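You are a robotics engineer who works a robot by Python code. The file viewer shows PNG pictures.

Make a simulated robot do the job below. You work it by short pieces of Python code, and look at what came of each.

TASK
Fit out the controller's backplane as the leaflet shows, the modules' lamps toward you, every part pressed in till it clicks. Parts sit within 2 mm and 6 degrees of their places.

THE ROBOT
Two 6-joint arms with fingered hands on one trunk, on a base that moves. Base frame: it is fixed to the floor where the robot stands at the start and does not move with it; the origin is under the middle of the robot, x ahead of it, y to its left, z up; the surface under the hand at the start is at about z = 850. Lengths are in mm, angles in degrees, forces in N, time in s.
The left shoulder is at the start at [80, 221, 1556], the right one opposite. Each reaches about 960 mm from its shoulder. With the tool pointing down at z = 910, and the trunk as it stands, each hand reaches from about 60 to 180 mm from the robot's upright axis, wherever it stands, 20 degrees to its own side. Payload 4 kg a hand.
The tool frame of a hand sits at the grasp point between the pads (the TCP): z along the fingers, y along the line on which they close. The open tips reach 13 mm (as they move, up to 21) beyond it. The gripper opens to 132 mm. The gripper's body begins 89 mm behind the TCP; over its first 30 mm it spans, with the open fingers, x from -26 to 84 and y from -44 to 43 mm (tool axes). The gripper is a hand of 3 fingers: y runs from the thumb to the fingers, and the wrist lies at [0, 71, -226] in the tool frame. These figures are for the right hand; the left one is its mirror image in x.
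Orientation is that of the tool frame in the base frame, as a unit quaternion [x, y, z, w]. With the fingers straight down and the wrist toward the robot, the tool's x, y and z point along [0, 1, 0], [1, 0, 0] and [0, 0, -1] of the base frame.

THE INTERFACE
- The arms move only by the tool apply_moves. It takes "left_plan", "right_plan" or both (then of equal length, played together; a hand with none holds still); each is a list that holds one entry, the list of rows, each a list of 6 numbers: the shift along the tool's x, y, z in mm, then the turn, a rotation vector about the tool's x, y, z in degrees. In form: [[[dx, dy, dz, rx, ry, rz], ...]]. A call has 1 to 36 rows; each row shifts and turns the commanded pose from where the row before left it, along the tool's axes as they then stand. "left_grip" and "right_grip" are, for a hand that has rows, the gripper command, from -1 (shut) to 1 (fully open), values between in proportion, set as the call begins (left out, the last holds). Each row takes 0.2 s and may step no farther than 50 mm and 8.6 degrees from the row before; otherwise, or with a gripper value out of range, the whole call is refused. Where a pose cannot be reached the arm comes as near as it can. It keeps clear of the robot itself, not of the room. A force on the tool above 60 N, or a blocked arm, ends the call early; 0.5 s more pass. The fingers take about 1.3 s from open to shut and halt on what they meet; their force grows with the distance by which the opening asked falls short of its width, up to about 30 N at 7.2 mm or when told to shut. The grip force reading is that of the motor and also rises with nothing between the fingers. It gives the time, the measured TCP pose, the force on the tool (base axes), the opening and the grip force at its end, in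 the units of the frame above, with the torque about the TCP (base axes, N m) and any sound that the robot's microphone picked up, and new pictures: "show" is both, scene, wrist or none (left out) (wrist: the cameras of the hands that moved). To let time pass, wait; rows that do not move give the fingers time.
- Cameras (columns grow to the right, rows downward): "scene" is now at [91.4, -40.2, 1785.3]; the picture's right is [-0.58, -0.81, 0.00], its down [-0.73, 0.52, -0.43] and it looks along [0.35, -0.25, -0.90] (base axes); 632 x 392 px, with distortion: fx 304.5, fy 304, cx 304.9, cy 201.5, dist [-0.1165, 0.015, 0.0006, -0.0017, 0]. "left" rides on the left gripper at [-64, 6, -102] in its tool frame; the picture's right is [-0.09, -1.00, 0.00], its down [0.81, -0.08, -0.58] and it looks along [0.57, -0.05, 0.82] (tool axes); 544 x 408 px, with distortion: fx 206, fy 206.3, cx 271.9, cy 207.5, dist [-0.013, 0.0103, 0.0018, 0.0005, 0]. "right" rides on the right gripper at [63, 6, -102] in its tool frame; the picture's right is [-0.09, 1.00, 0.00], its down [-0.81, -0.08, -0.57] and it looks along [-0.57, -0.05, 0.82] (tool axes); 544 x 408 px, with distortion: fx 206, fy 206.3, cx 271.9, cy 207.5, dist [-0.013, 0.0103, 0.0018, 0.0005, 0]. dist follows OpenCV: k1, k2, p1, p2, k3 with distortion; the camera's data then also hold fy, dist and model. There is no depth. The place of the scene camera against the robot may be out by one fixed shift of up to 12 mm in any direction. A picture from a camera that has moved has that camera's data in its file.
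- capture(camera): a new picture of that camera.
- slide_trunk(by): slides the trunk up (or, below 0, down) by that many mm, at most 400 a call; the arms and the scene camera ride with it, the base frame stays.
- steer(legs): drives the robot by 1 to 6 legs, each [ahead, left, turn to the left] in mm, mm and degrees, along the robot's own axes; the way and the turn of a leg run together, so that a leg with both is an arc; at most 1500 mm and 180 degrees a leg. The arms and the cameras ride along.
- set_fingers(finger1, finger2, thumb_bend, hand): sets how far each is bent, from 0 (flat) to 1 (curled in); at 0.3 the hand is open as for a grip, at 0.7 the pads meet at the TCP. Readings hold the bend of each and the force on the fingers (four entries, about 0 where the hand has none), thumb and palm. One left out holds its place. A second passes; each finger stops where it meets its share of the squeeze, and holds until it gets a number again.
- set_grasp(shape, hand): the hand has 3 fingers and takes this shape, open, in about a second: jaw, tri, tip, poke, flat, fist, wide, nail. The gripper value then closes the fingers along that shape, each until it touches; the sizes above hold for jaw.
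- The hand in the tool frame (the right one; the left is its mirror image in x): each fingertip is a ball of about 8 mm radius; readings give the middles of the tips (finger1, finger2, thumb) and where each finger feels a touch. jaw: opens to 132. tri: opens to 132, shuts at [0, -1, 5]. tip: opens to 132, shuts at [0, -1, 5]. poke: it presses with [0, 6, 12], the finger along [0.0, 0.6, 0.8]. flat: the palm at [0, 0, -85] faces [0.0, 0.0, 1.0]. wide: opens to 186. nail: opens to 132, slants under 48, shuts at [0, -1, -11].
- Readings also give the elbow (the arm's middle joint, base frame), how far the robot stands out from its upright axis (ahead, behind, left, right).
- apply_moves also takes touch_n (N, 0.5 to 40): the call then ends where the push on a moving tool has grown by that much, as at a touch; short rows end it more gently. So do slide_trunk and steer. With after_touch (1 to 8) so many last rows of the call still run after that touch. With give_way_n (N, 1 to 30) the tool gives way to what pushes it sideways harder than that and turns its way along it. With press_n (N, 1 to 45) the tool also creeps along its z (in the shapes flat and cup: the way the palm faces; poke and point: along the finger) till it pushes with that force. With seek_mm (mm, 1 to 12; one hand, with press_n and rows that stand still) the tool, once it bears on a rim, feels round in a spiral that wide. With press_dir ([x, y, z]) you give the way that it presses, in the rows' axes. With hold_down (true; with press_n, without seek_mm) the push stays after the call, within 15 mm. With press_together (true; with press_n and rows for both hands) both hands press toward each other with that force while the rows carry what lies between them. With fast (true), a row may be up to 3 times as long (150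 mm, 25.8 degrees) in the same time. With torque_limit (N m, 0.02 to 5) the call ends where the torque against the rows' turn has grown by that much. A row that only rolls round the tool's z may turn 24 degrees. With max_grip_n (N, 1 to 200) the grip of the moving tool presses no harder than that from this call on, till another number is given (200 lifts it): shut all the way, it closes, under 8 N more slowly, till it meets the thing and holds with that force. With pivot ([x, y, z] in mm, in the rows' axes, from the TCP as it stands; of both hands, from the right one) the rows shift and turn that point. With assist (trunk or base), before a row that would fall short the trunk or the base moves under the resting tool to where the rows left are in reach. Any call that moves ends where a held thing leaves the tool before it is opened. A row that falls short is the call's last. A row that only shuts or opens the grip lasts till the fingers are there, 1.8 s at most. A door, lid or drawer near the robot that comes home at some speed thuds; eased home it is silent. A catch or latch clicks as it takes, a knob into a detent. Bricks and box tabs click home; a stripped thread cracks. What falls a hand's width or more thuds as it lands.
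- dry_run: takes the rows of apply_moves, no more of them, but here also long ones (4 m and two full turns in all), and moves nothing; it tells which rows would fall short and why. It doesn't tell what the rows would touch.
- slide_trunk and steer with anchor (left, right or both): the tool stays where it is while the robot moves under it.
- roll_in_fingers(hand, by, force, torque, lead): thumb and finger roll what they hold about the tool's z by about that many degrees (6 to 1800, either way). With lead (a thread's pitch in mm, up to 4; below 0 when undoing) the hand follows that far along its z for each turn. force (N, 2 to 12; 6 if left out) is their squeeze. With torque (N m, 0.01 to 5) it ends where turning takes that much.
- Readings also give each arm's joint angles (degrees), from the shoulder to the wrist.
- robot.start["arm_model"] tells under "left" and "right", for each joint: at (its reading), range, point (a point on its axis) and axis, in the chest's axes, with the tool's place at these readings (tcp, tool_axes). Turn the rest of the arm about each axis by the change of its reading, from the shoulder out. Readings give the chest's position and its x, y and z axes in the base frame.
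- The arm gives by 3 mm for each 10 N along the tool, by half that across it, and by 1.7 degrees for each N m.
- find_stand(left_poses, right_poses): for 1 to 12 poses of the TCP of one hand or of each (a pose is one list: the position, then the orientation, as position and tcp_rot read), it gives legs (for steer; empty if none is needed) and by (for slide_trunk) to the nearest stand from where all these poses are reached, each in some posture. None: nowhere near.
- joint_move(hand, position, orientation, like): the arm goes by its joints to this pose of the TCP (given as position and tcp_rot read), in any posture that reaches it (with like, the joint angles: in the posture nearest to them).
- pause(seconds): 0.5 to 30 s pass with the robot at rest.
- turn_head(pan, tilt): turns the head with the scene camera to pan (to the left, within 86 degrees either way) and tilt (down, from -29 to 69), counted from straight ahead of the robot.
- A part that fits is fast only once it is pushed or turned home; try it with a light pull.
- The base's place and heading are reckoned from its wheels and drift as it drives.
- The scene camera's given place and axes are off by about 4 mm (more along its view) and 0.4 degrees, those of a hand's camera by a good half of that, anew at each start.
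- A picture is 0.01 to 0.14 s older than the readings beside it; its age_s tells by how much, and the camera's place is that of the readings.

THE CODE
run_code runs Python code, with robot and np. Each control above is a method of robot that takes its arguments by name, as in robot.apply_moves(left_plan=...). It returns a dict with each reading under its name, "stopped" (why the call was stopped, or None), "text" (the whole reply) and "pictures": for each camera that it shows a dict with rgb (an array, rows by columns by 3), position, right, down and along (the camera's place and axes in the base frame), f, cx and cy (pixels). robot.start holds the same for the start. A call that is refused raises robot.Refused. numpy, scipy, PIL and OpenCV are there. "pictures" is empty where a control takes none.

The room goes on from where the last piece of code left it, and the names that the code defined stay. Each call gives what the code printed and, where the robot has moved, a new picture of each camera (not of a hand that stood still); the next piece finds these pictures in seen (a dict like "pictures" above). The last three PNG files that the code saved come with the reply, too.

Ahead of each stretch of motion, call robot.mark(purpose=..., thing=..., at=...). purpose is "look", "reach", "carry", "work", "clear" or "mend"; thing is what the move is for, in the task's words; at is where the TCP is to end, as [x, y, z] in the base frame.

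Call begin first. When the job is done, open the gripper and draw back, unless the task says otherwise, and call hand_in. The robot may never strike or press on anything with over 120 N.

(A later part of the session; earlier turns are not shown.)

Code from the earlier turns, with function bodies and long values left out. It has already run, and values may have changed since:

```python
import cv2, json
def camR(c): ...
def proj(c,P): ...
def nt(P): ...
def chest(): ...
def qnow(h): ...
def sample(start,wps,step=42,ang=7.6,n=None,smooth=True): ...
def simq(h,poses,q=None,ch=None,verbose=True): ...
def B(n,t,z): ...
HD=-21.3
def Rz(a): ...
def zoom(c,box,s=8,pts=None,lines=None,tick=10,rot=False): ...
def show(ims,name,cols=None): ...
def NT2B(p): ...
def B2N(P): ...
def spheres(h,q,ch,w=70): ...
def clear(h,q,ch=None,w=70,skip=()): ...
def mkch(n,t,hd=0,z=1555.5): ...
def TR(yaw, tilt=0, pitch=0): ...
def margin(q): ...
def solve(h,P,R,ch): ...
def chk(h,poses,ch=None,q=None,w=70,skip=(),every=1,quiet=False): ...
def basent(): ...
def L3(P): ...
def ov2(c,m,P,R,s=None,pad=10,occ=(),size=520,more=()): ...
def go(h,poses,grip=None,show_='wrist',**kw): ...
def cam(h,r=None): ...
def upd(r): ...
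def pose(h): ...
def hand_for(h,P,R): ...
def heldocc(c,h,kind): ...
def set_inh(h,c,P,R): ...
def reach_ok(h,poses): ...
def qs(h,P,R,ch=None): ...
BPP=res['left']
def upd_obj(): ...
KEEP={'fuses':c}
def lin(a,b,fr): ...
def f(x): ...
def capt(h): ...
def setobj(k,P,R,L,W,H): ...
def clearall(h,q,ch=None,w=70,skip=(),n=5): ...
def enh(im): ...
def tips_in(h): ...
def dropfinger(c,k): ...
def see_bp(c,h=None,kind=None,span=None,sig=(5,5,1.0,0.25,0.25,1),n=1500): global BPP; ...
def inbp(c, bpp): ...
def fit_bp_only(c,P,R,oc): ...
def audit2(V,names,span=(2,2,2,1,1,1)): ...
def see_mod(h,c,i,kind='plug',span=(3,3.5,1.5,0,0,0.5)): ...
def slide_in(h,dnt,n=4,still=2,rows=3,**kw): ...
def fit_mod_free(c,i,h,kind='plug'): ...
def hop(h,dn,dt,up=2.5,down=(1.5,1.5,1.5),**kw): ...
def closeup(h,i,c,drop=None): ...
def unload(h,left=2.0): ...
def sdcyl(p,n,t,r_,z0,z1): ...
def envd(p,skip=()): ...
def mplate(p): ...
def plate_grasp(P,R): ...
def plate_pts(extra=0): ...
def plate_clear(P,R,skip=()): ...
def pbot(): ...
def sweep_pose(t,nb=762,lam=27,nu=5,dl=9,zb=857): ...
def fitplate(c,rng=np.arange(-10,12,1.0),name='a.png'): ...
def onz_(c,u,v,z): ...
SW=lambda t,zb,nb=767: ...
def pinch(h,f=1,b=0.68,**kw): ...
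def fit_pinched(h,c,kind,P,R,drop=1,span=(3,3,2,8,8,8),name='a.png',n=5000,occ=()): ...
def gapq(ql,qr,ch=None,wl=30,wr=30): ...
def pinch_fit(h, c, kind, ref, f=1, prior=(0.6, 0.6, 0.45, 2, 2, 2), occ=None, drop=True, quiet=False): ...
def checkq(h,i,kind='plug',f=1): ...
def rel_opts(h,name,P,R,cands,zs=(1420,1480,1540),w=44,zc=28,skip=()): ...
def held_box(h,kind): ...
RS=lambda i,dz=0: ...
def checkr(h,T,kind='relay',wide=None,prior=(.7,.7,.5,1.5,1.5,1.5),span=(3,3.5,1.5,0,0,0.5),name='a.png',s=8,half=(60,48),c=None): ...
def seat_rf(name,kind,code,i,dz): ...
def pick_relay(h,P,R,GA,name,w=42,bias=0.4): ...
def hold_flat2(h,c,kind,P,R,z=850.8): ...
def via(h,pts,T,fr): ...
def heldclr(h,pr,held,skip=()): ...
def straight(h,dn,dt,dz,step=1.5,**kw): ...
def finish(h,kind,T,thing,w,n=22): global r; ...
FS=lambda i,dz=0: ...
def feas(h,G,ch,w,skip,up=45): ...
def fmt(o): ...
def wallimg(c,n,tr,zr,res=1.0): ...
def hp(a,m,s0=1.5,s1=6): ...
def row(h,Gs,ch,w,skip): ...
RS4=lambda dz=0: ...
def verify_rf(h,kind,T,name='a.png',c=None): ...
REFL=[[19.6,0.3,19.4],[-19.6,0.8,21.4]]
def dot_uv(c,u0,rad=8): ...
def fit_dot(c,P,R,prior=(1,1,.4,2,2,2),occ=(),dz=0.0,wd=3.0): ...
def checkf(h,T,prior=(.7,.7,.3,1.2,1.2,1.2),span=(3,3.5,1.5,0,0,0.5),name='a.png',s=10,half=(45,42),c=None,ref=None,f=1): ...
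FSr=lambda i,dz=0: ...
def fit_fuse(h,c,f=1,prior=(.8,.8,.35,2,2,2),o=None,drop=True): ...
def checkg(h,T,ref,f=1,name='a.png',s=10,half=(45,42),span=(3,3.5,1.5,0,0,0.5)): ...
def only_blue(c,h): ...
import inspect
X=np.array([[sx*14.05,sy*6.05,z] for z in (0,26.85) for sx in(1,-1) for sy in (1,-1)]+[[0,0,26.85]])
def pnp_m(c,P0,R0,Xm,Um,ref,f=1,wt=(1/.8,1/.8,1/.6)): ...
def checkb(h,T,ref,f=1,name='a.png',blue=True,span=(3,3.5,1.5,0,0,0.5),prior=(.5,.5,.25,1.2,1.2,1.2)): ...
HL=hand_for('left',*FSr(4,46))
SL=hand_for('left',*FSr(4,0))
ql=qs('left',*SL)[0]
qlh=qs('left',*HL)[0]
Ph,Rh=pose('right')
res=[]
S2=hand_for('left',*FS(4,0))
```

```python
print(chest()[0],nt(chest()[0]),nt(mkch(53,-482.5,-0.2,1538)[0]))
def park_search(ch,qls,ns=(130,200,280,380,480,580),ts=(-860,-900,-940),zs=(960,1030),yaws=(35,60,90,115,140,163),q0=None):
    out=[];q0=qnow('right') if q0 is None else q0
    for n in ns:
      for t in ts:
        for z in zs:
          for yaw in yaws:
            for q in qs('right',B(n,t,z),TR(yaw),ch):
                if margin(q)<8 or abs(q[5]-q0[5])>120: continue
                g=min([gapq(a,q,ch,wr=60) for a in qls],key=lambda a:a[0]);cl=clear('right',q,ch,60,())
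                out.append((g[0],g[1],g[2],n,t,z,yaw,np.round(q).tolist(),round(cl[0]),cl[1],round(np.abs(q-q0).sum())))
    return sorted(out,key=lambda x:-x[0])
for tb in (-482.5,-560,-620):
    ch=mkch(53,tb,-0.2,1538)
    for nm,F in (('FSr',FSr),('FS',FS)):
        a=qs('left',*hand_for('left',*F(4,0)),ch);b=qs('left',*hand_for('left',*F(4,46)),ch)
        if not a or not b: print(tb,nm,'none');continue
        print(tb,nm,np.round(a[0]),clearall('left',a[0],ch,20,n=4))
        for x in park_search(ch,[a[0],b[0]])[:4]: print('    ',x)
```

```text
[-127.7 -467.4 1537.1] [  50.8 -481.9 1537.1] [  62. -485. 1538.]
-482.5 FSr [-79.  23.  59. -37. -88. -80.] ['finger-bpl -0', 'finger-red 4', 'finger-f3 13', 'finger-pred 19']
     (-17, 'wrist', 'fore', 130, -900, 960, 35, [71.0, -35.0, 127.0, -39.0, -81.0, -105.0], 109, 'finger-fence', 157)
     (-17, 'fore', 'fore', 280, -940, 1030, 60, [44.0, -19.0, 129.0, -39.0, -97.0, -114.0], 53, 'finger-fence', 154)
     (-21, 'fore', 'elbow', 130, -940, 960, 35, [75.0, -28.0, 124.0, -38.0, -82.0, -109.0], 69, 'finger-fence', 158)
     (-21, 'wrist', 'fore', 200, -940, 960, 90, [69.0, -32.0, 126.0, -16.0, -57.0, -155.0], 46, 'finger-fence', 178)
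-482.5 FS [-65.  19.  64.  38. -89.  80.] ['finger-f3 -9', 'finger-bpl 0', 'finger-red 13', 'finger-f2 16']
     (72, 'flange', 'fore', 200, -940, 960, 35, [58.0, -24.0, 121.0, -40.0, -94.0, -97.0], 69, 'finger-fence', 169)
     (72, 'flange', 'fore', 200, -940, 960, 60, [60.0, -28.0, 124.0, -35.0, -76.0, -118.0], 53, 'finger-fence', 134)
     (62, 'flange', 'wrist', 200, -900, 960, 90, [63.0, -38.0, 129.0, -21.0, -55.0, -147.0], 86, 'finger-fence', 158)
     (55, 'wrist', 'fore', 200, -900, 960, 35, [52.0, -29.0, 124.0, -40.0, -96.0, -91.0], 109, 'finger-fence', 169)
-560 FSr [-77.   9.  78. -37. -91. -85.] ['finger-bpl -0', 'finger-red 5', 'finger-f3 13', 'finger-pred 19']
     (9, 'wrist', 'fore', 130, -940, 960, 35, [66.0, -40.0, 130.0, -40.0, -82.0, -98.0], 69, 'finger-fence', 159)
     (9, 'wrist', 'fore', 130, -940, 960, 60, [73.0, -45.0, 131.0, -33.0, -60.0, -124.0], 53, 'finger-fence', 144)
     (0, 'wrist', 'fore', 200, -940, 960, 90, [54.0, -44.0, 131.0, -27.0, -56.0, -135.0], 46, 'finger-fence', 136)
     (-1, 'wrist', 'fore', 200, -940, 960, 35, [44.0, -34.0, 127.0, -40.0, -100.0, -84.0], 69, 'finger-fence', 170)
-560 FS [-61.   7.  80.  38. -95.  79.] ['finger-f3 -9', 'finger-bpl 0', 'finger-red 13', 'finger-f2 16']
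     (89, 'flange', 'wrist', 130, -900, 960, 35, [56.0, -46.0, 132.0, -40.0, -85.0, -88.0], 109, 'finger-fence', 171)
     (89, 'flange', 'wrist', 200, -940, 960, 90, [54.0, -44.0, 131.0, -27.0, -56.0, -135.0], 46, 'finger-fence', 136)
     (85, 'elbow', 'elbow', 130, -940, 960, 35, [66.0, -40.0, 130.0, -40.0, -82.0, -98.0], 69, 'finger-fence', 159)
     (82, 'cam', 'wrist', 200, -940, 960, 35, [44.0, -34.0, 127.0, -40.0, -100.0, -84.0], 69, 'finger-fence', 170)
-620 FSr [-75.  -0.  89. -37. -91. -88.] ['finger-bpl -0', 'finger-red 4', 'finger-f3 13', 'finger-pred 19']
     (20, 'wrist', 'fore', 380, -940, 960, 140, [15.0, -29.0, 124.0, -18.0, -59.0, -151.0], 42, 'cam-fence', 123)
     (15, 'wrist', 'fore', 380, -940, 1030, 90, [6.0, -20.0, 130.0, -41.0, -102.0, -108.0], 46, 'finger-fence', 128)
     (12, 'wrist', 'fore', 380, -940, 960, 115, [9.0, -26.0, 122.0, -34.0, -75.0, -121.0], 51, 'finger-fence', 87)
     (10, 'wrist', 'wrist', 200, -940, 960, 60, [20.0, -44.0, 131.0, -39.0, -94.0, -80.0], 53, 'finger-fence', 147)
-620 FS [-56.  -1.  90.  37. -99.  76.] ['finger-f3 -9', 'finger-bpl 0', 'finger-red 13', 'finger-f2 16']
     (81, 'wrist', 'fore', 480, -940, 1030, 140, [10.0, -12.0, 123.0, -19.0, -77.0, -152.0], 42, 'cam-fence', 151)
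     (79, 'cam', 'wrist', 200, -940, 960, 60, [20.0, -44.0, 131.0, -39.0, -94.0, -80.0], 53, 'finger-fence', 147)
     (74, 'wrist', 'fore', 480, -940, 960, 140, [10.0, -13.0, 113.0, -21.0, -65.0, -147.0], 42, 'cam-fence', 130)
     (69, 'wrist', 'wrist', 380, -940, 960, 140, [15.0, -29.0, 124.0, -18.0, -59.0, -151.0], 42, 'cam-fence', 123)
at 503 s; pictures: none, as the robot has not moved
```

```python
def mk2(n,t,hd=0,z=1538):
    C=Rz(HD+hd);return (B(n,t,z)+C@np.array([-2,0.5,0]),C)
Ph,Rh=pose('right');ch0=chest();rng=np.random.default_rng(0)
qr0=qnow('right');out=[]
cands=[]
for dn in (0,60,120):
  for dt in (0,-80,-160,-230):
    for dz in (70,):
      for dy in (0,-25,-50):
        for q in qs('right',Ph+NT2B(np.array([dn,dt,dz*1.])),Rz(dy)@Rh):
            if margin(q)>8 and abs(q[5]-qr0[5])<90: cands.append((dn,dt,dy,q))
print(len(cands))
for nb in (53,0,-50,-100):
  for tb in (-482,-540,-600):
    for hd in (0,-12,-24):
        ch=mk2(nb,tb,hd)
        a=qs('left',*hand_for('left',*FSr(4,0)),ch);b=qs('left',*hand_for('left',*FSr(4,46)),ch)
        if not a or not b or margin(a[0])<10: continue
        best=[]
        for dn,dt,dy,q in cands:
            g=min([gapq(x,q,ch,wr=60) for x in (a[0],b[0])],key=lambda a:a[0]);cl=clear('right',q,ch,60,())
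            if cl[0]>35: best.append((g[0],g[1],g[2],dn,dt,dy,np.round(q).tolist(),round(cl[0]),cl[1]))
        if best: print(nb,tb,hd,np.round(a[0]),max(best))
```

```text
22
53 -482 0 [-78.  24.  57. -37. -87. -81.] (-51, 'wrist', 'fore', 0, -230, -50, [41.0, -31.0, 125.0, -19.0, -60.0, -148.0], 98, 'finger-bpl')
53 -482 -12 [-70.  19.  65. -36. -92. -79.] (-1, 'wrist', 'fore', 0, -230, -50, [41.0, -31.0, 125.0, -19.0, -60.0, -148.0], 63, 'finger-fence')
53 -482 -24 [-63.  13.  73. -36. -96. -77.] (55, 'wrist', 'wrist', 0, -230, -50, [41.0, -31.0, 125.0, -19.0, -60.0, -148.0], 40, 'finger-fence')
53 -540 0 [-76.  13.  72. -37. -90. -85.] (-17, 'wrist', 'fore', 0, -230, -50, [41.0, -31.0, 125.0, -19.0, -60.0, -148.0], 49, 'finger-fence')
53 -540 -12 [-69.   9.  79. -37. -94. -82.] (-3, 'wrist', 'fore', 60, -160, -25, [21.0, -30.0, 125.0, -15.0, -59.0, -154.0], 68, 'cam-fence')
53 -540 -24 [-62.   3.  85. -36. -98. -79.] (32, 'wrist', 'wrist', 0, -160, -50, [20.0, -37.0, 128.0, -30.0, -66.0, -125.0], 46, 'finger-fence')
53 -600 0 [-74.   4.  85. -37. -90. -88.] (8, 'wrist', 'fore', 60, -160, -25, [21.0, -30.0, 125.0, -15.0, -59.0, -154.0], 52, 'cam-fence')
53 -600 -12 [-68.  -1.  90. -37. -94. -84.] (4, 'wrist', 'fore', 120, -80, -25, [-3.0, -22.0, 120.0, -28.0, -71.0, -131.0], 74, 'cam-fence')
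53 -600 -24 [-62.  -6.  95. -36. -98. -80.] (25, 'wrist', 'wrist', 0, -80, -25, [-6.0, -42.0, 130.0, -31.0, -64.0, -123.0], 63, 'finger-fence')
0 -482 0 [-72.  27.  52. -38. -82. -84.] (-41, 'wrist', 'wrist', 0, -230, -50, [41.0, -31.0, 125.0, -19.0, -60.0, -148.0], 98, 'finger-bpl')
0 -482 -12 [-64.  20.  62. -37. -87. -83.] (19, 'wrist', 'wrist', 0, -230, -50, [41.0, -31.0, 125.0, -19.0, -60.0, -148.0], 63, 'finger-fence')
0 -482 -24 [-56.  14.  72. -37. -92. -82.] (93, 'wrist', 'wrist', 0, -230, -50, [41.0, -31.0, 125.0, -19.0, -60.0, -148.0], 40, 'finger-fence')
0 -540 0 [-70.  16.  69. -37. -85. -89.] (7, 'wrist', 'fore', 0, -230, -50, [41.0, -31.0, 125.0, -19.0, -60.0, -148.0], 49, 'finger-fence')
0 -540 -12 [-63.  10.  76. -37. -89. -87.] (7, 'wrist', 'wrist', 60, -160, -25, [21.0, -30.0, 125.0, -15.0, -59.0, -154.0], 68, 'cam-fence')
0 -540 -24 [-55.   4.  84. -37. -93. -85.] (68, 'wrist', 'wrist', 0, -160, -50, [20.0, -37.0, 128.0, -30.0, -66.0, -125.0], 46, 'finger-fence')
0 -600 0 [-67.   7.  81. -37. -86. -94.] (15, 'wrist', 'fore', 60, -160, -25, [21.0, -30.0, 125.0, -15.0, -59.0, -154.0], 52, 'cam-fence')
0 -600 -12 [-60.   1.  88. -37. -90. -90.] (9, 'wrist', 'wrist', 0, -80, -25, [-6.0, -42.0, 130.0, -31.0, -64.0, -123.0], 99, 'cam-fence')
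0 -600 -24 [-53.  -5.  94. -37. -93. -87.] (64, 'wrist', 'wrist', 0, -80, -25, [-6.0, -42.0, 130.0, -31.0, -64.0, -123.0], 63, 'finger-fence')
-50 -482 0 [-67.  31.  45. -38. -77. -86.] (-23, 'wrist', 'wrist', 0, -230, -50, [41.0, -31.0, 125.0, -19.0, -60.0, -148.0], 107, 'finger-fence')
-50 -482 -12 [-59.  23.  58. -38. -83. -87.] (56, 'wrist', 'wrist', 0, -230, -50, [41.0, -31.0, 125.0, -19.0, -60.0, -148.0], 63, 'finger-fence')
-50 -482 -24 [-50.  16.  69. -37. -88. -86.] (135, 'wrist', 'wrist', 0, -230, -50, [41.0, -31.0, 125.0, -19.0, -60.0, -148.0], 40, 'finger-fence')
-50 -540 0 [-65.  20.  63. -37. -80. -93.] (20, 'wrist', 'wrist', 0, -230, -50, [41.0, -31.0, 125.0, -19.0, -60.0, -148.0], 49, 'finger-fence')
-50 -540 -12 [-57.  13.  73. -37. -85. -91.] (41, 'wrist', 'wrist', 0, -160, -50, [20.0, -37.0, 128.0, -30.0, -66.0, -125.0], 73, 'finger-fence')
-50 -540 -24 [-48.   6.  81. -37. -89. -90.] (110, 'wrist', 'wrist', 0, -160, -50, [20.0, -37.0, 128.0, -30.0, -66.0, -125.0], 46, 'finger-fence')
-50 -600 0 [-61.  10.  77. -37. -81. -98.] (15, 'wrist', 'fore', 120, -160, -25, [16.0, -21.0, 119.0, -18.0, -64.0, -150.0], 52, 'cam-fence')
-50 -600 -12 [-53.   4.  84. -37. -85. -95.] (53, 'wrist', 'wrist', 0, -80, -25, [-6.0, -42.0, 130.0, -31.0, -64.0, -123.0], 99, 'cam-fence')
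-50 -600 -24 [-45.  -3.  92. -37. -88. -93.] (108, 'wrist', 'wrist', 0, -80, -25, [-6.0, -42.0, 130.0, -31.0, -64.0, -123.0], 63, 'finger-fence')
-100 -482 0 [-63.  38.  34. -39. -70. -87.] (18, 'wrist', 'wrist', 0, -230, -50, [41.0, -31.0, 125.0, -19.0, -60.0, -148.0], 107, 'finger-fence')
-100 -482 -12 [-54.  27.  52. -38. -78. -89.] (99, 'wrist', 'wrist', 0, -230, -50, [41.0, -31.0, 125.0, -19.0, -60.0, -148.0], 63, 'finger-fence')
-100 -482 -24 [-45.  19.  65. -37. -83. -90.] (181, 'wrist', 'wrist', 0, -230, -50, [41.0, -31.0, 125.0, -19.0, -60.0, -148.0], 40, 'finger-fence')
-100 -540 0 [-60.  24.  56. -38. -75. -95.] (48, 'wrist', 'wrist', 0, -230, -50, [41.0, -31.0, 125.0, -19.0, -60.0, -148.0], 49, 'finger-fence')
-100 -540 -12 [-51.  17.  68. -37. -80. -95.] (86, 'wrist', 'wrist', 0, -160, -50, [20.0, -37.0, 128.0, -30.0, -66.0, -125.0], 73, 'finger-fence')
-100 -540 -24 [-42.   9.  78. -37. -84. -94.] (155, 'wrist', 'wrist', 0, -160, -50, [20.0, -37.0, 128.0, -30.0, -66.0, -125.0], 46, 'finger-fence')
-100 -600 0 [ -56.   15.   71.  -37.  -77. -101.] (45, 'wrist', 'wrist', 0, -160, -50, [20.0, -37.0, 128.0, -30.0, -66.0, -125.0], 59, 'finger-fence')
-100 -600 -12 [ -47.    8.   80.  -37.  -81. -100.] (100, 'wrist', 'wrist', 0, -80, -25, [-6.0, -42.0, 130.0, -31.0, -64.0, -123.0], 99, 'cam-fence')
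-100 -600 -24 [-38.   1.  88. -37. -84. -98.] (155, 'wrist', 'wrist', 0, -80, -25, [-6.0, -42.0, 130.0, -31.0, -64.0, -123.0], 63, 'finger-fence')
at 503 s; pictures: none, as the robot has not moved
```

```python
h='right';Ph,Rh=pose(h)
PK=(Ph+NT2B(np.array([-10,-225,80.])),Rz(-52)@Rh)
up=[(Ph+[0,0,16],Rh),(Ph+NT2B(np.array([-1,-1,48.])),Rh)]
L=lin(up[-1],PK,(0.25,0.6))
way=[(Ph+NT2B(np.array([-4,-45,72.])),L[0][1]),(Ph+NT2B(np.array([-8,-130,80.])),L[1][1]),PK]
pr2=sample(up[-1],way,step=44,ang=8)
chk(h,up,w=35,skip=('f1',));qe=chk(h,pr2,w=75,q=simq(h,up,verbose=False)[-1][0]);print(reach_ok(h,up+pr2),len(pr2))
ch=mk2(-50,-472,-12)
a=qs('left',*hand_for('left',*FSr(4,0)),ch)[0];print(a,gapq(a,qe,ch,wr=75),clearall('right',qe,ch,75))
```

```text
0 [ 294.4 -652.2  904.9] [ -32.8  -39.2  120.1  -33.9  -58.5 -116.7] e0.0 4 finger-green
1 [ 293.4 -653.2  936.9] [ -32.7  -40.6  126.1  -32.4  -62.3 -119.7] e0.0 19 finger-green
worst (3.8, 'finger-green', 0) max e 0.0 min margin 14
0 [ 291.7 -676.7  953.5] [ -26.   -42.2  129.5  -32.2  -64.2 -120.1] e0.0 19 finger-red
1 [ 290.  -704.7  962.3] [ -16.   -43.4  131.3  -31.1  -63.4 -123. ] e0.0 29 finger-red
2 [ 288.2 -739.   966.7] [  -1.7  -43.7  132.2  -28.   -60.5 -130. ] e0.0 52 finger-red
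3 [ 286.7 -775.3  968.9] [  13.2  -42.5  132.1  -23.9  -58.3 -138.3] e0.0 65 finger-f3
4 [ 285.6 -809.6  968.9] [  24.9  -40.   131.2  -21.   -58.2 -143.7] e0.0 77 finger-f3
5 [ 284.9 -843.6  968.9] [  34.   -36.5  129.8  -19.7  -59.5 -146.4] e0.0 84 finger-bpl
6 [ 284.4 -877.2  968.9] [  40.8  -32.5  127.9  -19.7  -61.7 -146.5] e0.0 98 finger-bpl
worst (18.8, 'finger-red', 0) max e 0.0 min margin 8
right hand would fall short: row 7, 8, 9 (row 7: the arm would meet the robot's body; short by 34.0 mm and 7.0 degrees; no clear posture reaches the last pose from here; it does with the base 100.0 mm ahead and 0.0 to the left; it does with the tool turned by [11.0, 10.0, 0.0] degrees about the base axes; with assist the robot looks for a place from which the rows are in reach)
right fingertips at the last pose, as now bent (base frame): [[-64.0, -895.0, 963.0], [-40.0, -897.0, 964.0], [-53.0, -948.0, 964.0]]
False 7
[-59.3  25.2  54.8 -37.6 -82.1 -85.6] (74, 'wrist', 'wrist', array([ 219., -770., 1106.]), array([  99., -829., 1190.])) ['finger-fence 77', 'hand-fence 96', 'cam-fence 120', 'flange-fence 128', 'finger-table 137']
at 503 s; pictures: scene
```

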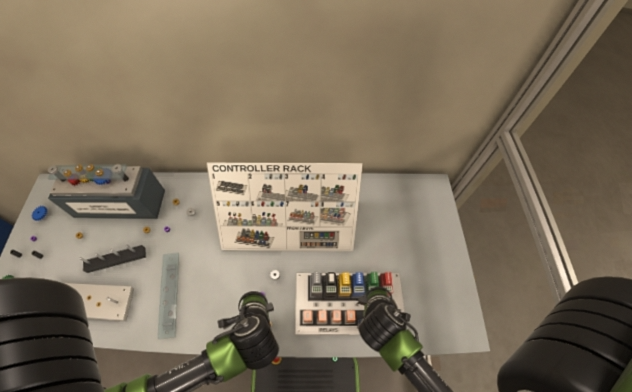

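```python
cands=[]
for dn in (-30,0,40,90):
  for dt in (0,-50,-100,-140,-190):
    for dy in (0,-25,-50):
        for q in qs('right',Ph+NT2B(np.array([dn,dt,72.])),Rz(dy)@Rh):
            if margin(q)>7 and abs(q[5]-qr0[5])<90 and np.sin(np.radians(q[0]))*np.sin(np.radians(-q[1]))<0.14: cands.append((dn,dt,dy,q))
print(len(cands))
for nb in (0,-50,-100):
  for tb in (-482,-540,-600):
    for hd in (0,-12,-20,-28):
        ch=mk2(nb,tb,hd)
        a=qs('left',*hand_for('left',*FSr(4,0)),ch);b=qs('left',*hand_for('left',*FSr(4,46)),ch)
        if not a or not b or a[0][2]<50: continue
        best=[]
        for dn,dt,dy,q in cands:
            g=min([gapq(x,q,ch,wr=60) for x in (a[0],b[0])],key=lambda a:a[0]);cl=clear('right',q,ch,60,())
            if cl[0]>50: best.append((g[0],g[1],g[2],dn,dt,dy,np.round(q).tolist(),round(cl[0]),cl[1]))
        if best and max(best)[0]>30: print(nb,tb,hd,np.round(a[0]),max(best),[x[0] for x in best if x[3:6]==(0,0,0)])
```

```text
36
0 -482 -20 [-59.  16.  69. -37. -90. -82.] (43, 'wrist', 'hand', -30, -100, -25, [5.0, -47.0, 132.0, -27.0, -56.0, -132.0], 143, 'finger-table') [-17]
0 -482 -28 [-53.  12.  75. -37. -93. -81.] (90, 'wrist', 'flange', -30, -100, -25, [5.0, -47.0, 132.0, -27.0, -56.0, -132.0], 168, 'finger-fence') [7]
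0 -540 -20 [-57.   6.  81. -37. -92. -85.] (59, 'wrist', 'wrist', -30, -100, -25, [5.0, -47.0, 132.0, -27.0, -56.0, -132.0], 125, 'finger-fence') [-26]
0 -540 -28 [-52.   2.  86. -37. -94. -84.] (95, 'wrist', 'wrist', -30, -100, -25, [5.0, -47.0, 132.0, -27.0, -56.0, -132.0], 110, 'finger-fence') [15]
0 -600 -12 [-60.   1.  88. -37. -90. -90.] (42, 'wrist', 'wrist', -30, -100, -25, [5.0, -47.0, 132.0, -27.0, -56.0, -132.0], 86, 'cam-fence') [-27]
0 -600 -20 [-55.  -3.  92. -37. -92. -88.] (78, 'wrist', 'wrist', -30, -100, -25, [5.0, -47.0, 132.0, -27.0, -56.0, -132.0], 65, 'finger-fence') [11]
0 -600 -28 [-50.  -7.  96. -37. -94. -86.] (113, 'wrist', 'wrist', -30, -100, -25, [5.0, -47.0, 132.0, -27.0, -56.0, -132.0], 50, 'finger-fence') [48]
-50 -482 -12 [-59.  23.  58. -38. -83. -87.] (43, 'wrist', 'hand', -30, -100, -25, [5.0, -47.0, 132.0, -27.0, -56.0, -132.0], 143, 'finger-table') [-10]
-50 -482 -20 [-53.  18.  65. -37. -86. -86.] (90, 'wrist', 'hand', -30, -100, -25, [5.0, -47.0, 132.0, -27.0, -56.0, -132.0], 175, 'finger-table') [24]
-50 -482 -28 [-47.  13.  72. -37. -89. -86.] (138, 'wrist', 'hand', -30, -100, -25, [5.0, -47.0, 132.0, -27.0, -56.0, -132.0], 168, 'finger-fence') [54]
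-50 -540 -12 [-57.  13.  73. -37. -85. -91.] (65, 'wrist', 'hand', -30, -100, -25, [5.0, -47.0, 132.0, -27.0, -56.0, -132.0], 143, 'finger-table') [-11]
-50 -540 -20 [-51.   9.  79. -37. -88. -90.] (108, 'wrist', 'wrist', -30, -100, -25, [5.0, -47.0, 132.0, -27.0, -56.0, -132.0], 125, 'finger-fence') [22]
-50 -540 -28 [-45.   4.  84. -37. -90. -89.] (144, 'wrist', 'wrist', -30, -100, -25, [5.0, -47.0, 132.0, -27.0, -56.0, -132.0], 110, 'finger-fence') [62]
-50 -600 0 [-61.  10.  77. -37. -81. -98.] (31, 'wrist', 'flange', -30, -100, -25, [5.0, -47.0, 132.0, -27.0, -56.0, -132.0], 112, 'cam-fence') []
-50 -600 -12 [-53.   4.  84. -37. -85. -95.] (86, 'wrist', 'wrist', -30, -100, -25, [5.0, -47.0, 132.0, -27.0, -56.0, -132.0], 86, 'cam-fence') [4]
-50 -600 -20 [-48.  -0.  89. -37. -87. -94.] (122, 'wrist', 'wrist', -30, -100, -25, [5.0, -47.0, 132.0, -27.0, -56.0, -132.0], 65, 'finger-fence') [46]
-50 -600 -28 [-42.  -5.  94. -37. -89. -92.] (159, 'wrist', 'wrist', -30, -100, -25, [5.0, -47.0, 132.0, -27.0, -56.0, -132.0], 50, 'finger-fence') [87]
-100 -482 -12 [-54.  27.  52. -38. -78. -89.] (92, 'wrist', 'hand', -30, -100, -25, [5.0, -47.0, 132.0, -27.0, -56.0, -132.0], 176, 'finger-table') [31]
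-100 -482 -20 [-48.  21.  61. -38. -82. -90.] (139, 'wrist', 'hand', -30, -100, -25, [5.0, -47.0, 132.0, -27.0, -56.0, -132.0], 183, 'finger-fence') [65]
-100 -482 -28 [-41.  16.  69. -37. -85. -90.] (182, 'fore', 'wrist', -30, -100, -25, [5.0, -47.0, 132.0, -27.0, -56.0, -132.0], 168, 'finger-fence') [104]
-100 -540 0 [-60.  24.  56. -38. -75. -95.] (37, 'wrist', 'hand', -30, -100, -25, [5.0, -47.0, 132.0, -27.0, -56.0, -132.0], 135, 'finger-table') [-13]
-100 -540 -12 [-51.  17.  68. -37. -80. -95.] (108, 'wrist', 'hand', -30, -100, -25, [5.0, -47.0, 132.0, -27.0, -56.0, -132.0], 146, 'cam-fence') [35]
-100 -540 -20 [-45.  12.  74. -37. -83. -94.] (155, 'fore', 'wrist', -30, -100, -25, [5.0, -47.0, 132.0, -27.0, -56.0, -132.0], 125, 'finger-fence') [69]
-100 -540 -28 [-39.   7.  81. -37. -85. -94.] (194, 'fore', 'wrist', -30, -100, -25, [5.0, -47.0, 132.0, -27.0, -56.0, -132.0], 110, 'finger-fence') [109]
-100 -600 0 [ -56.   15.   71.  -37.  -77. -101.] (68, 'wrist', 'hand', -30, -100, -25, [5.0, -47.0, 132.0, -27.0, -56.0, -132.0], 112, 'cam-fence') []
-100 -600 -12 [ -47.    8.   80.  -37.  -81. -100.] (133, 'wrist', 'wrist', -30, -100, -25, [5.0, -47.0, 132.0, -27.0, -56.0, -132.0], 86, 'cam-fence') [47]
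-100 -600 -20 [-41.   3.  85. -37. -83. -99.] (169, 'wrist', 'wrist', -30, -100, -25, [5.0, -47.0, 132.0, -27.0, -56.0, -132.0], 65, 'finger-fence') [89]
-100 -600 -28 [-35.  -2.  91. -37. -84. -98.] (206, 'wrist', 'wrist', -30, -100, -25, [5.0, -47.0, 132.0, -27.0, -56.0, -132.0], 50, 'finger-fence') [130]
at 503 s; pictures: none, as the robot has not moved
```

```python
def floorview(c,n0=-900,n1=500,t0=-1200,t1=200,s=2.0):
    N,T=np.meshgrid(np.arange(n1,n0,-s),np.arange(t1,t0,-s),indexing='ij')
    W=NT2B(np.stack([N.ravel(),T.ravel(),0*N.ravel()],1)) if False else np.array([N.ravel(),T.ravel(),0*N.ravel()]).T@Rz(HD).T
    uv=proj(c,W);Q=(W-np.array(c['position']))@camR(c).T
    uv[Q[:,2]<50]=-10
    im=cv2.remap(np.asarray(c['rgb']).astype(np.uint8),uv[:,0].reshape(N.shape).astype(np.float32),uv[:,1].reshape(N.shape).astype(np.float32),cv2.INTER_LINEAR)
    im=np.clip(im*1.6,0,255).astype(np.uint8)
    for (nb,tb,hd,col) in ((53,-482,0,(0,255,0)),(-51,-501,-18,(255,0,255))):
        q=np.array([[290,250,0],[290,-250,0],[-290,-250,0],[-290,250,0.]])@Rz(hd).T+[nb,tb,0]
        cv2.polylines(im,[np.stack([(t1-q[:,1])/s,(n1-q[:,0])/s],1).astype(np.int32)],True,col,1)
    return im
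cr=capt('right');cl_=capt('left')
show([floorview(cr),floorview(cl_)],'a.png');show([np.asarray(cr['rgb']),np.asarray(cl_['rgb'])],'b.png')
```

```text
at 503 s; pictures: a.png, b.png
```

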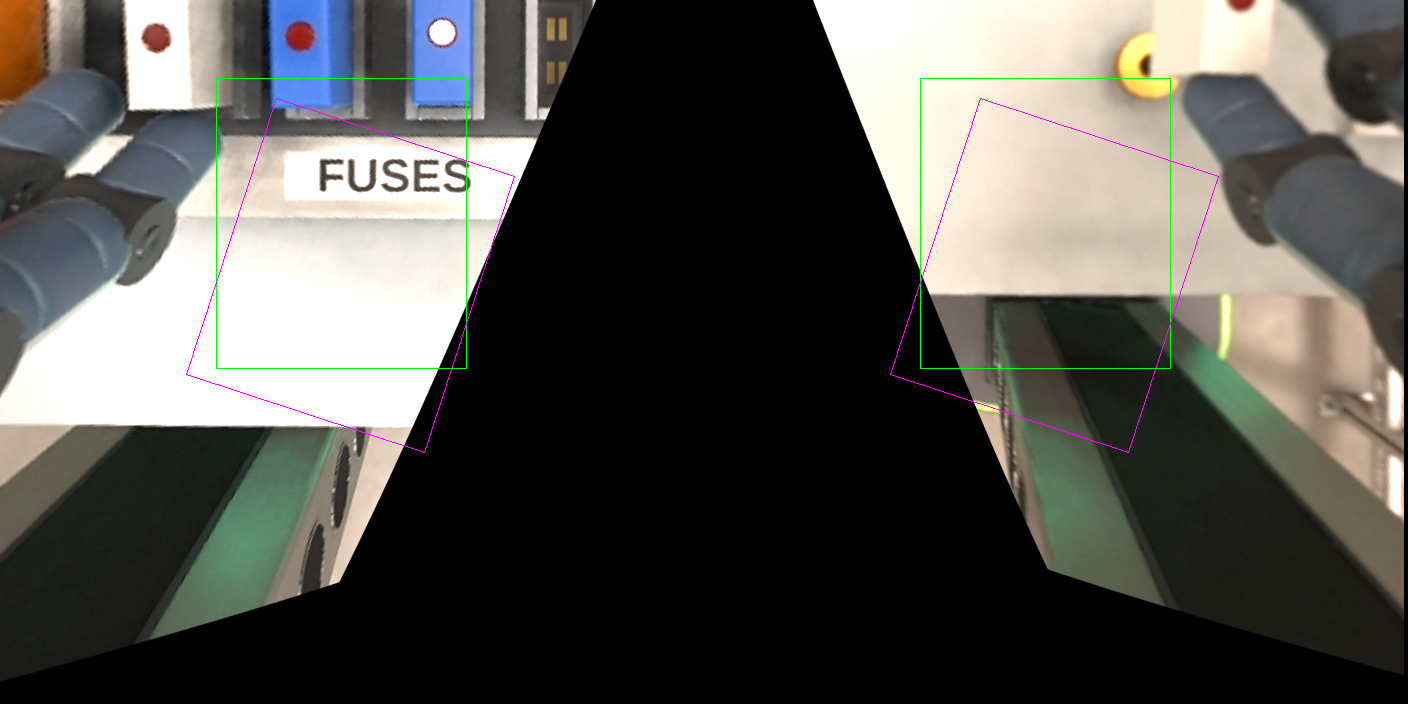

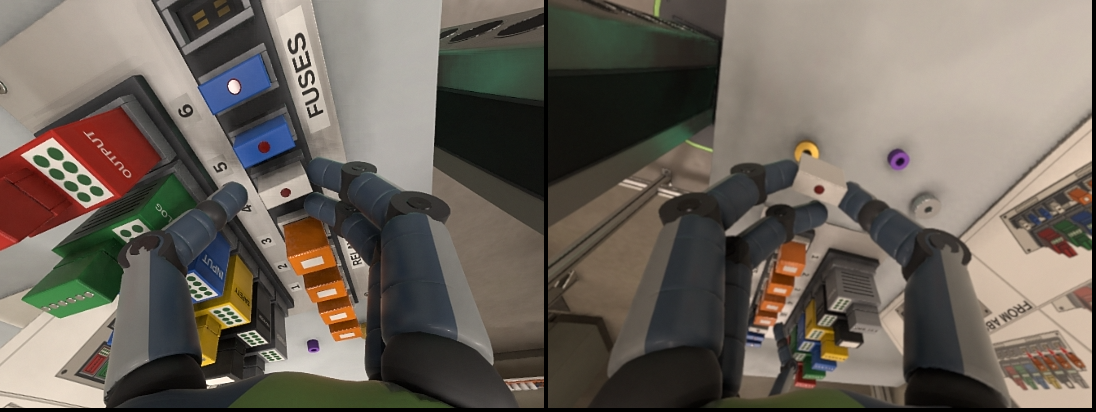

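```python
h='right';Ph,Rh=pose(h)
PK=(Ph+NT2B(np.array([-30,-100,74.])),Rz(-25)@Rh)
up=[(Ph+[0,0,16],Rh),(Ph+NT2B(np.array([-2,-1,48.])),Rh)]
L=lin(up[-1],PK,(0.45,))
way=[(Ph+NT2B(np.array([-14,-42,70.])),L[0][1]),PK]
pr2=sample(up[-1],way,step=36,ang=7)
qe=chk(h,pr2,w=75,q=simq(h,up,verbose=False)[-1][0]);ok=reach_ok(h,up+pr2);print(ok,len(pr2))
if ok:
    robot.mark(purpose='clear',thing='white fuse',at=L3(PK[0]))
    r=go(h,up);KEEP['aud10']=(cam(h,r),BPP,None)
    r=go(h,pr2,grip=75);KEEP['aud11']=(cam(h,r),BPP,None)
```

```text
0 [ 285.9 -675.3  952.3] [ -27.5  -43.1  129.6  -32.5  -63.7 -119.3] e0.0 21 finger-red
1 [ 279.  -699.1  959.6] [ -19.7  -45.1  131.4  -32.   -62.7 -120.7] e0.0 33 finger-red
2 [ 271.9 -724.8  962. ] [  -8.9  -46.6  132.3  -30.4  -59.8 -124.7] e0.0 48 finger-red
3 [ 264.4 -752.2  962.9] [   4.9  -47.3  132.6  -27.   -55.9 -132.3] e0.0 66 finger-f3
worst (21.3, 'finger-red', 0) max e 0.0 min margin 7
True 4
t 503.8 stopped: None
right pos [  37.3 -714.8  936.9] F [-0.1 -0.7 -0.1] w 34.6 gf 0.1 q [ -34.6  -41.2  126.2  -33.4  -62.7 -117.5]
  > right joints allow a turn about the tool's z of: [70.0, -30.0]
  nt [ 293.5 -652.4  936.3] err [ 1.1  0.9 -0.6] rot err [0.05, -0.02, 0.03]
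t 505.4 stopped: None
right pos [ -28.1 -796.9  962.2] F [ 0.1 -0.7 -0.5] w 75.4 gf 0.2 q [   4.6  -48.2  132.7  -27.7  -55.4 -131.2]
  > right joints allow a turn about the tool's z of: [80.0, -10.0]
  nt [ 263.3 -753.1  962.3] err [-1.2 -0.9 -0.6] rot err [-0.09, 0.05, -0.27]
at 505 s; pictures: scene, right
```

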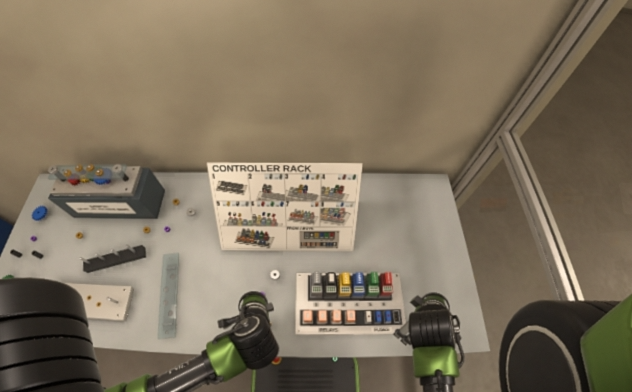

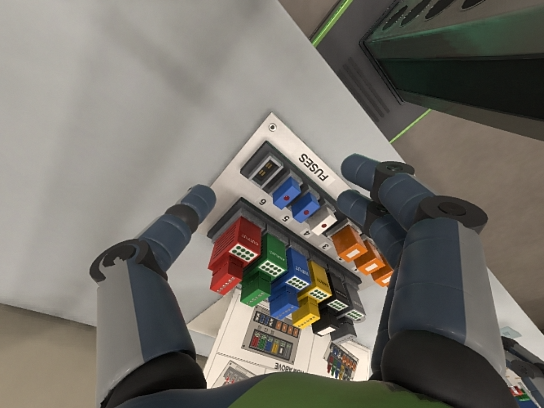

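```python
robot.mark(purpose='carry',thing='white fuse',at=L3(hand_for('left',*FSr(4,6))[0]))
r=upd(robot.steer(legs=[[-100,-35,-18]]));print(r['stopped'],basent(),nt(chest()[0]),nt(pose('left')[0]),nt(pose('right')[0]),r['left_finger forces'],r['left_fingertips'])
h='left';c=capt('left');cr=capt('right')
show([np.asarray(c['rgb']),np.asarray(cr['rgb'])],'b.png')
```

```text
None [ -51.5 -495.3  -18.2] [ -48.2 -500.1 1538.2] [ 204.1 -457.8  943.9] [  69.6 -824.6  961.7] [14.1, 0.1, 0.1, 0.0, 14.1, 0.0] [[-12.7, 21.3, 5.3], [11.5, 2.8, -0.5], [0.7, -17.0, 4.2]]
at 507 s; pictures: scene, right, left, b.png
```

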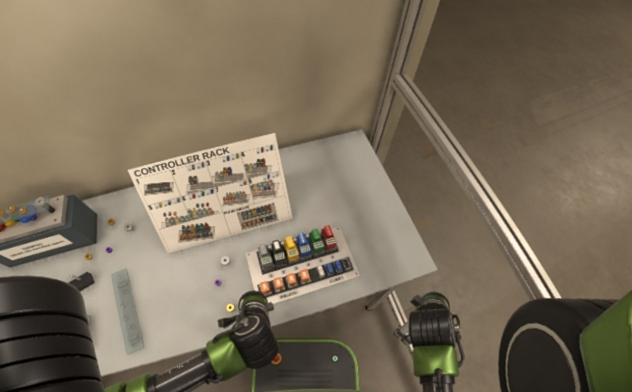

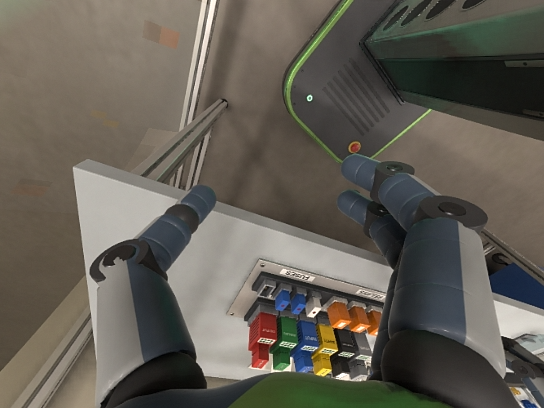

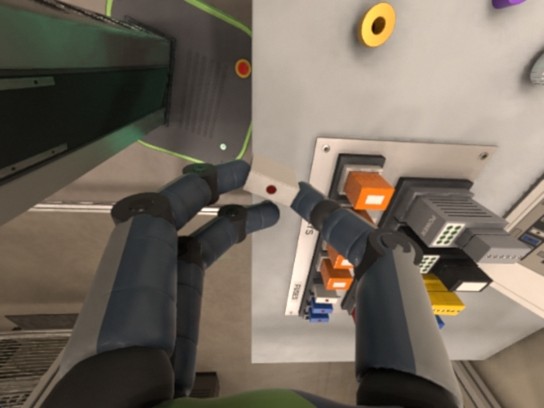

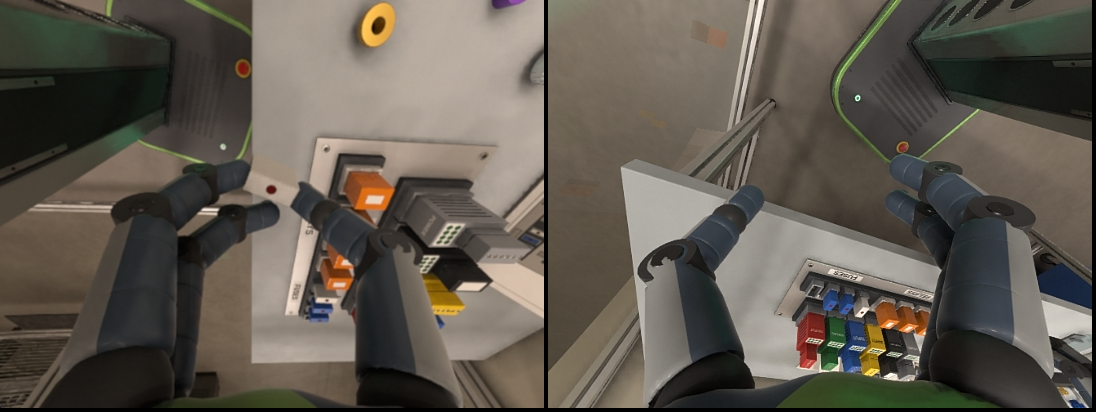

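```python
BP_old=BPP
m,oc=see_bp(c,h,'fuse',span=(14,14,3,0,0,1.5),n=5000)
show([ov2(c,m,*BPP,pad=10,size=900)],'b.png')
show([enh(zoom(c,(225,135,325,220),10,tick=10))],'a.png')
P0,R0=heldocc(c,h,'fuse')[1:]
print(proj(c,X@R0.T+P0).round(1))
```

```text
fit d [-0.05, -0.08, 0.16, -0.1, 0.01, -0.01] sd [0.15, 0.15, 0.19, 0.08, 0.11, 0.06] n 1718 med|res| 0.21
  bp nt [378.5, -608.36, 851.4] yaw -0.1 tilt(n,t) [0.0, 0.1]
[[248.4 169.2]
 [254.7 152.9]
 [286.8 184.6]
 [294.7 169.6]
 [241.9 189. ]
 [249.1 170.5]
 [287.8 206.4]
 [297.2 189.7]
 [269.4 189.3]]
at 507 s; pictures: b.png, a.png
```

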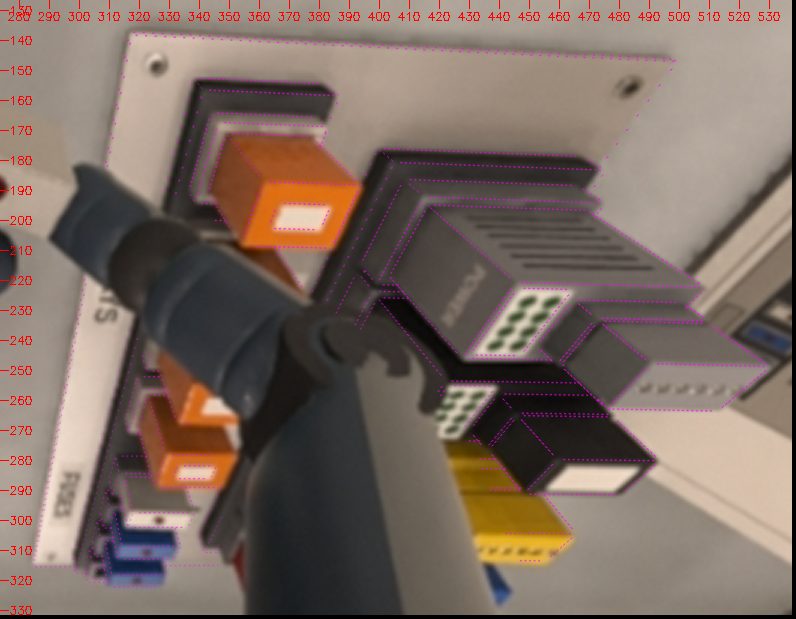

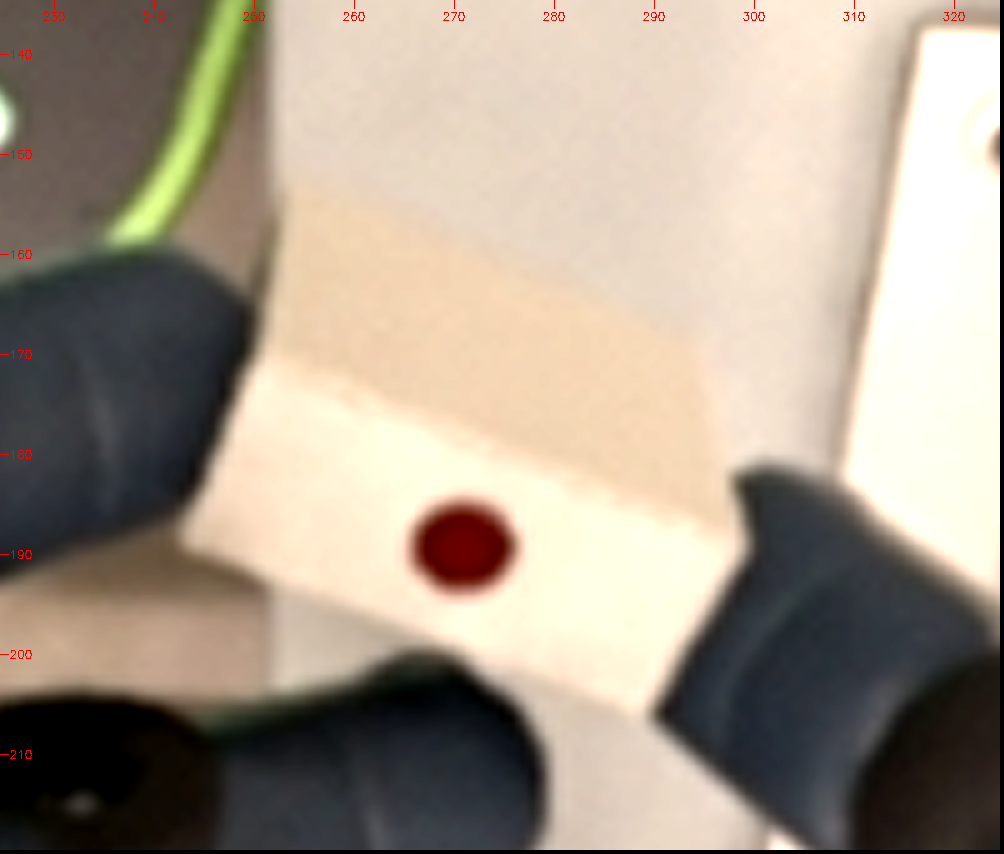

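```python
upd_obj()
P,R=fit_dot(dropfinger(dict(c),1),P0,R0,(.8,.8,.3,1.5,1.5,1.5));set_inh(h,c,P,R);tips_in(h)
HL=hand_for(h,*FSr(4,44));Ph,Rh=pose(h);print(nt(HL[0]),qs(h,*HL))
L=lin((Ph,Rh),HL,(0.25,0.55,0.85))
wps=[(B(232,-505,962),L[0][1]),(B(262,-600,968),L[1][1]),(B(285,-700,955),L[2][1]),HL]
pr=sample((Ph,Rh),wps,step=42,ang=8);chk(h,pr,w=20);hb=held_box(h,'fuse');heldclr(h,pr,hb)
qr=qnow('right')
print([gapq(o[0],qr,wr=75)[:3] for o in simq(h,pr+[hand_for(h,*FSr(4,20)),hand_for(h,*FSr(4,-2))],verbose=False)])
print(reach_ok(h,pr+[hand_for(h,*FSr(4,20)),hand_for(h,*FSr(4,-4))]))
```

```text
dot fit [-0.25, -0.2, 0.07, 0.48, -0.82, 0.59] dot res [ 0.  -0.1] med 0.12
  inh [-6.   0.8 25.1]
  tips in part [[21.0, -0.2, 20.4], [-3.9, 17.6, 25.4], [-19.5, 1.4, 20.4]] touch [[14.7, 1.1, 20.4], None, [-13.3, 0.7, 21.5]] [14.1, 0.1, 0.1, 0.0, 14.1, 0.0]
[ 294.5 -742.8  934.8] [array([-54.5,  14.4,  78. , -38.6, -92.4, -92.5])]
0 [ 223.9 -488.   958. ] [ -54.4  -31.   124.6  -39.9  -81.8 -104.6] e0.0 54 finger-r1
1 [ 238.7 -523.2  964. ] [ -53.3  -24.   121.6  -39.5  -86.1 -106.1] e0.0 52 finger-r2
2 [ 250.4 -560.   966.8] [ -53.3  -17.3  117.3  -39.4  -89.6 -106.1] e0.0 52 finger-r3
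3 [ 261.2 -597.2  968. ] [ -53.4  -10.7  112.   -39.5  -92.3 -105.2] e0.0 52 finger-r4
4 [ 270.9 -634.6  966.1] [ -53.7   -4.2  105.6  -39.5  -94.  -103.5] e0.0 53 finger-r4
5 [ 279.  -672.1  960.7] [ -54.1    2.    97.9  -39.4  -94.7 -100.8] e0.0 52 finger-green
6 [ 287.  -709.1  952.3] [-54.4   8.3  89.  -39.1 -94.4 -97.3] e0.0 40 finger-red
7 [ 294.5 -742.8  934.8] [-54.5  14.4  78.  -38.6 -92.4 -92.5] e0.0 26 finger-red
worst (25.6, 'finger-red', 7) max e 0.0 min margin 15
['r1 51', 'r2 45', 'r3 42', 'r4 39', 'r4 39', 'f2 40', 'f3 31', 'f3 23']
[(186, 'wrist', 'wrist'), (156, 'wrist', 'wrist'), (128, 'wrist', 'wrist'), (106, 'wrist', 'wrist'), (91, 'wrist', 'wrist'), (83, 'wrist', 'wrist'), (86, 'wrist', 'wrist'), (86, 'wrist', 'flange'), (84, 'wrist', 'hand'), (83, 'wrist', 'hand')]
True
at 507 s; pictures: scene
```

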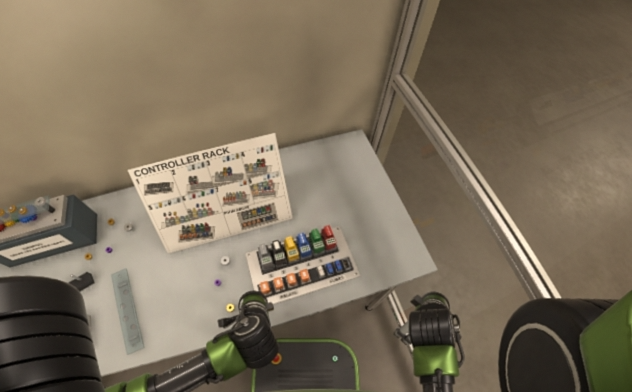

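```python
robot.mark(purpose='carry',thing='white fuse',at=L3(hand_for(h,*FSr(4,6))[0]))
r=go(h,pr)
c=checkb(h,lambda:FSr(4),REFL,blue=False,span=(6,6,2.5,0,0,0.8),prior=(.7,.7,.25,1.5,1.5,1.5))
```

```text
t 509.1 stopped: None
left pos [  -0.2 -800.6  934.3] F [0.2 0.1 0.1] w 16.1 gf 16.6 q [-55.2  14.   78.7 -38.6 -93.  -91.9]
  > left joints allow a turn about the tool's z of: [70.0, -40.0]
  nt [ 290.4 -745.1  934.3] err [-4.1 -2.3 -0.5] rot err [0.05, -0.0, 0.18]
fit d [-0.21, 0.29, 0.0, 0.31, 0.28, 0.08] sd [0.09, 0.09, 0.18, 0.09, 0.09, 0.04] n 2361 med|res| 0.16
  bp nt [377.19, -609.71, 851.42] yaw -0.1 tilt(n,t) [0.3, -0.3]
fit d [-0.19, -0.66, 0.02, -0.96, 0.19, -0.43] sd [0.34, 0.22, 0.24, 0.53, 0.93, 0.84] n 105 med|res| 0.12
  inh [-6.6  0.4 25.1]
  tips in part [[21.1, 0.3, 20.5], [-3.9, 17.8, 25.7], [-19.4, 1.6, 20.3]] touch [[14.9, 1.5, 20.4], None, [-12.4, 1.1, 20.5]] [14.1, 0.0, 0.0, 0.0, 14.0, 0.0]
  part - seat: d [2.72, -0.04, 44.05] rot [-0.6, 0.47, -0.18]
at 509 s; pictures: scene, left, a.png
```

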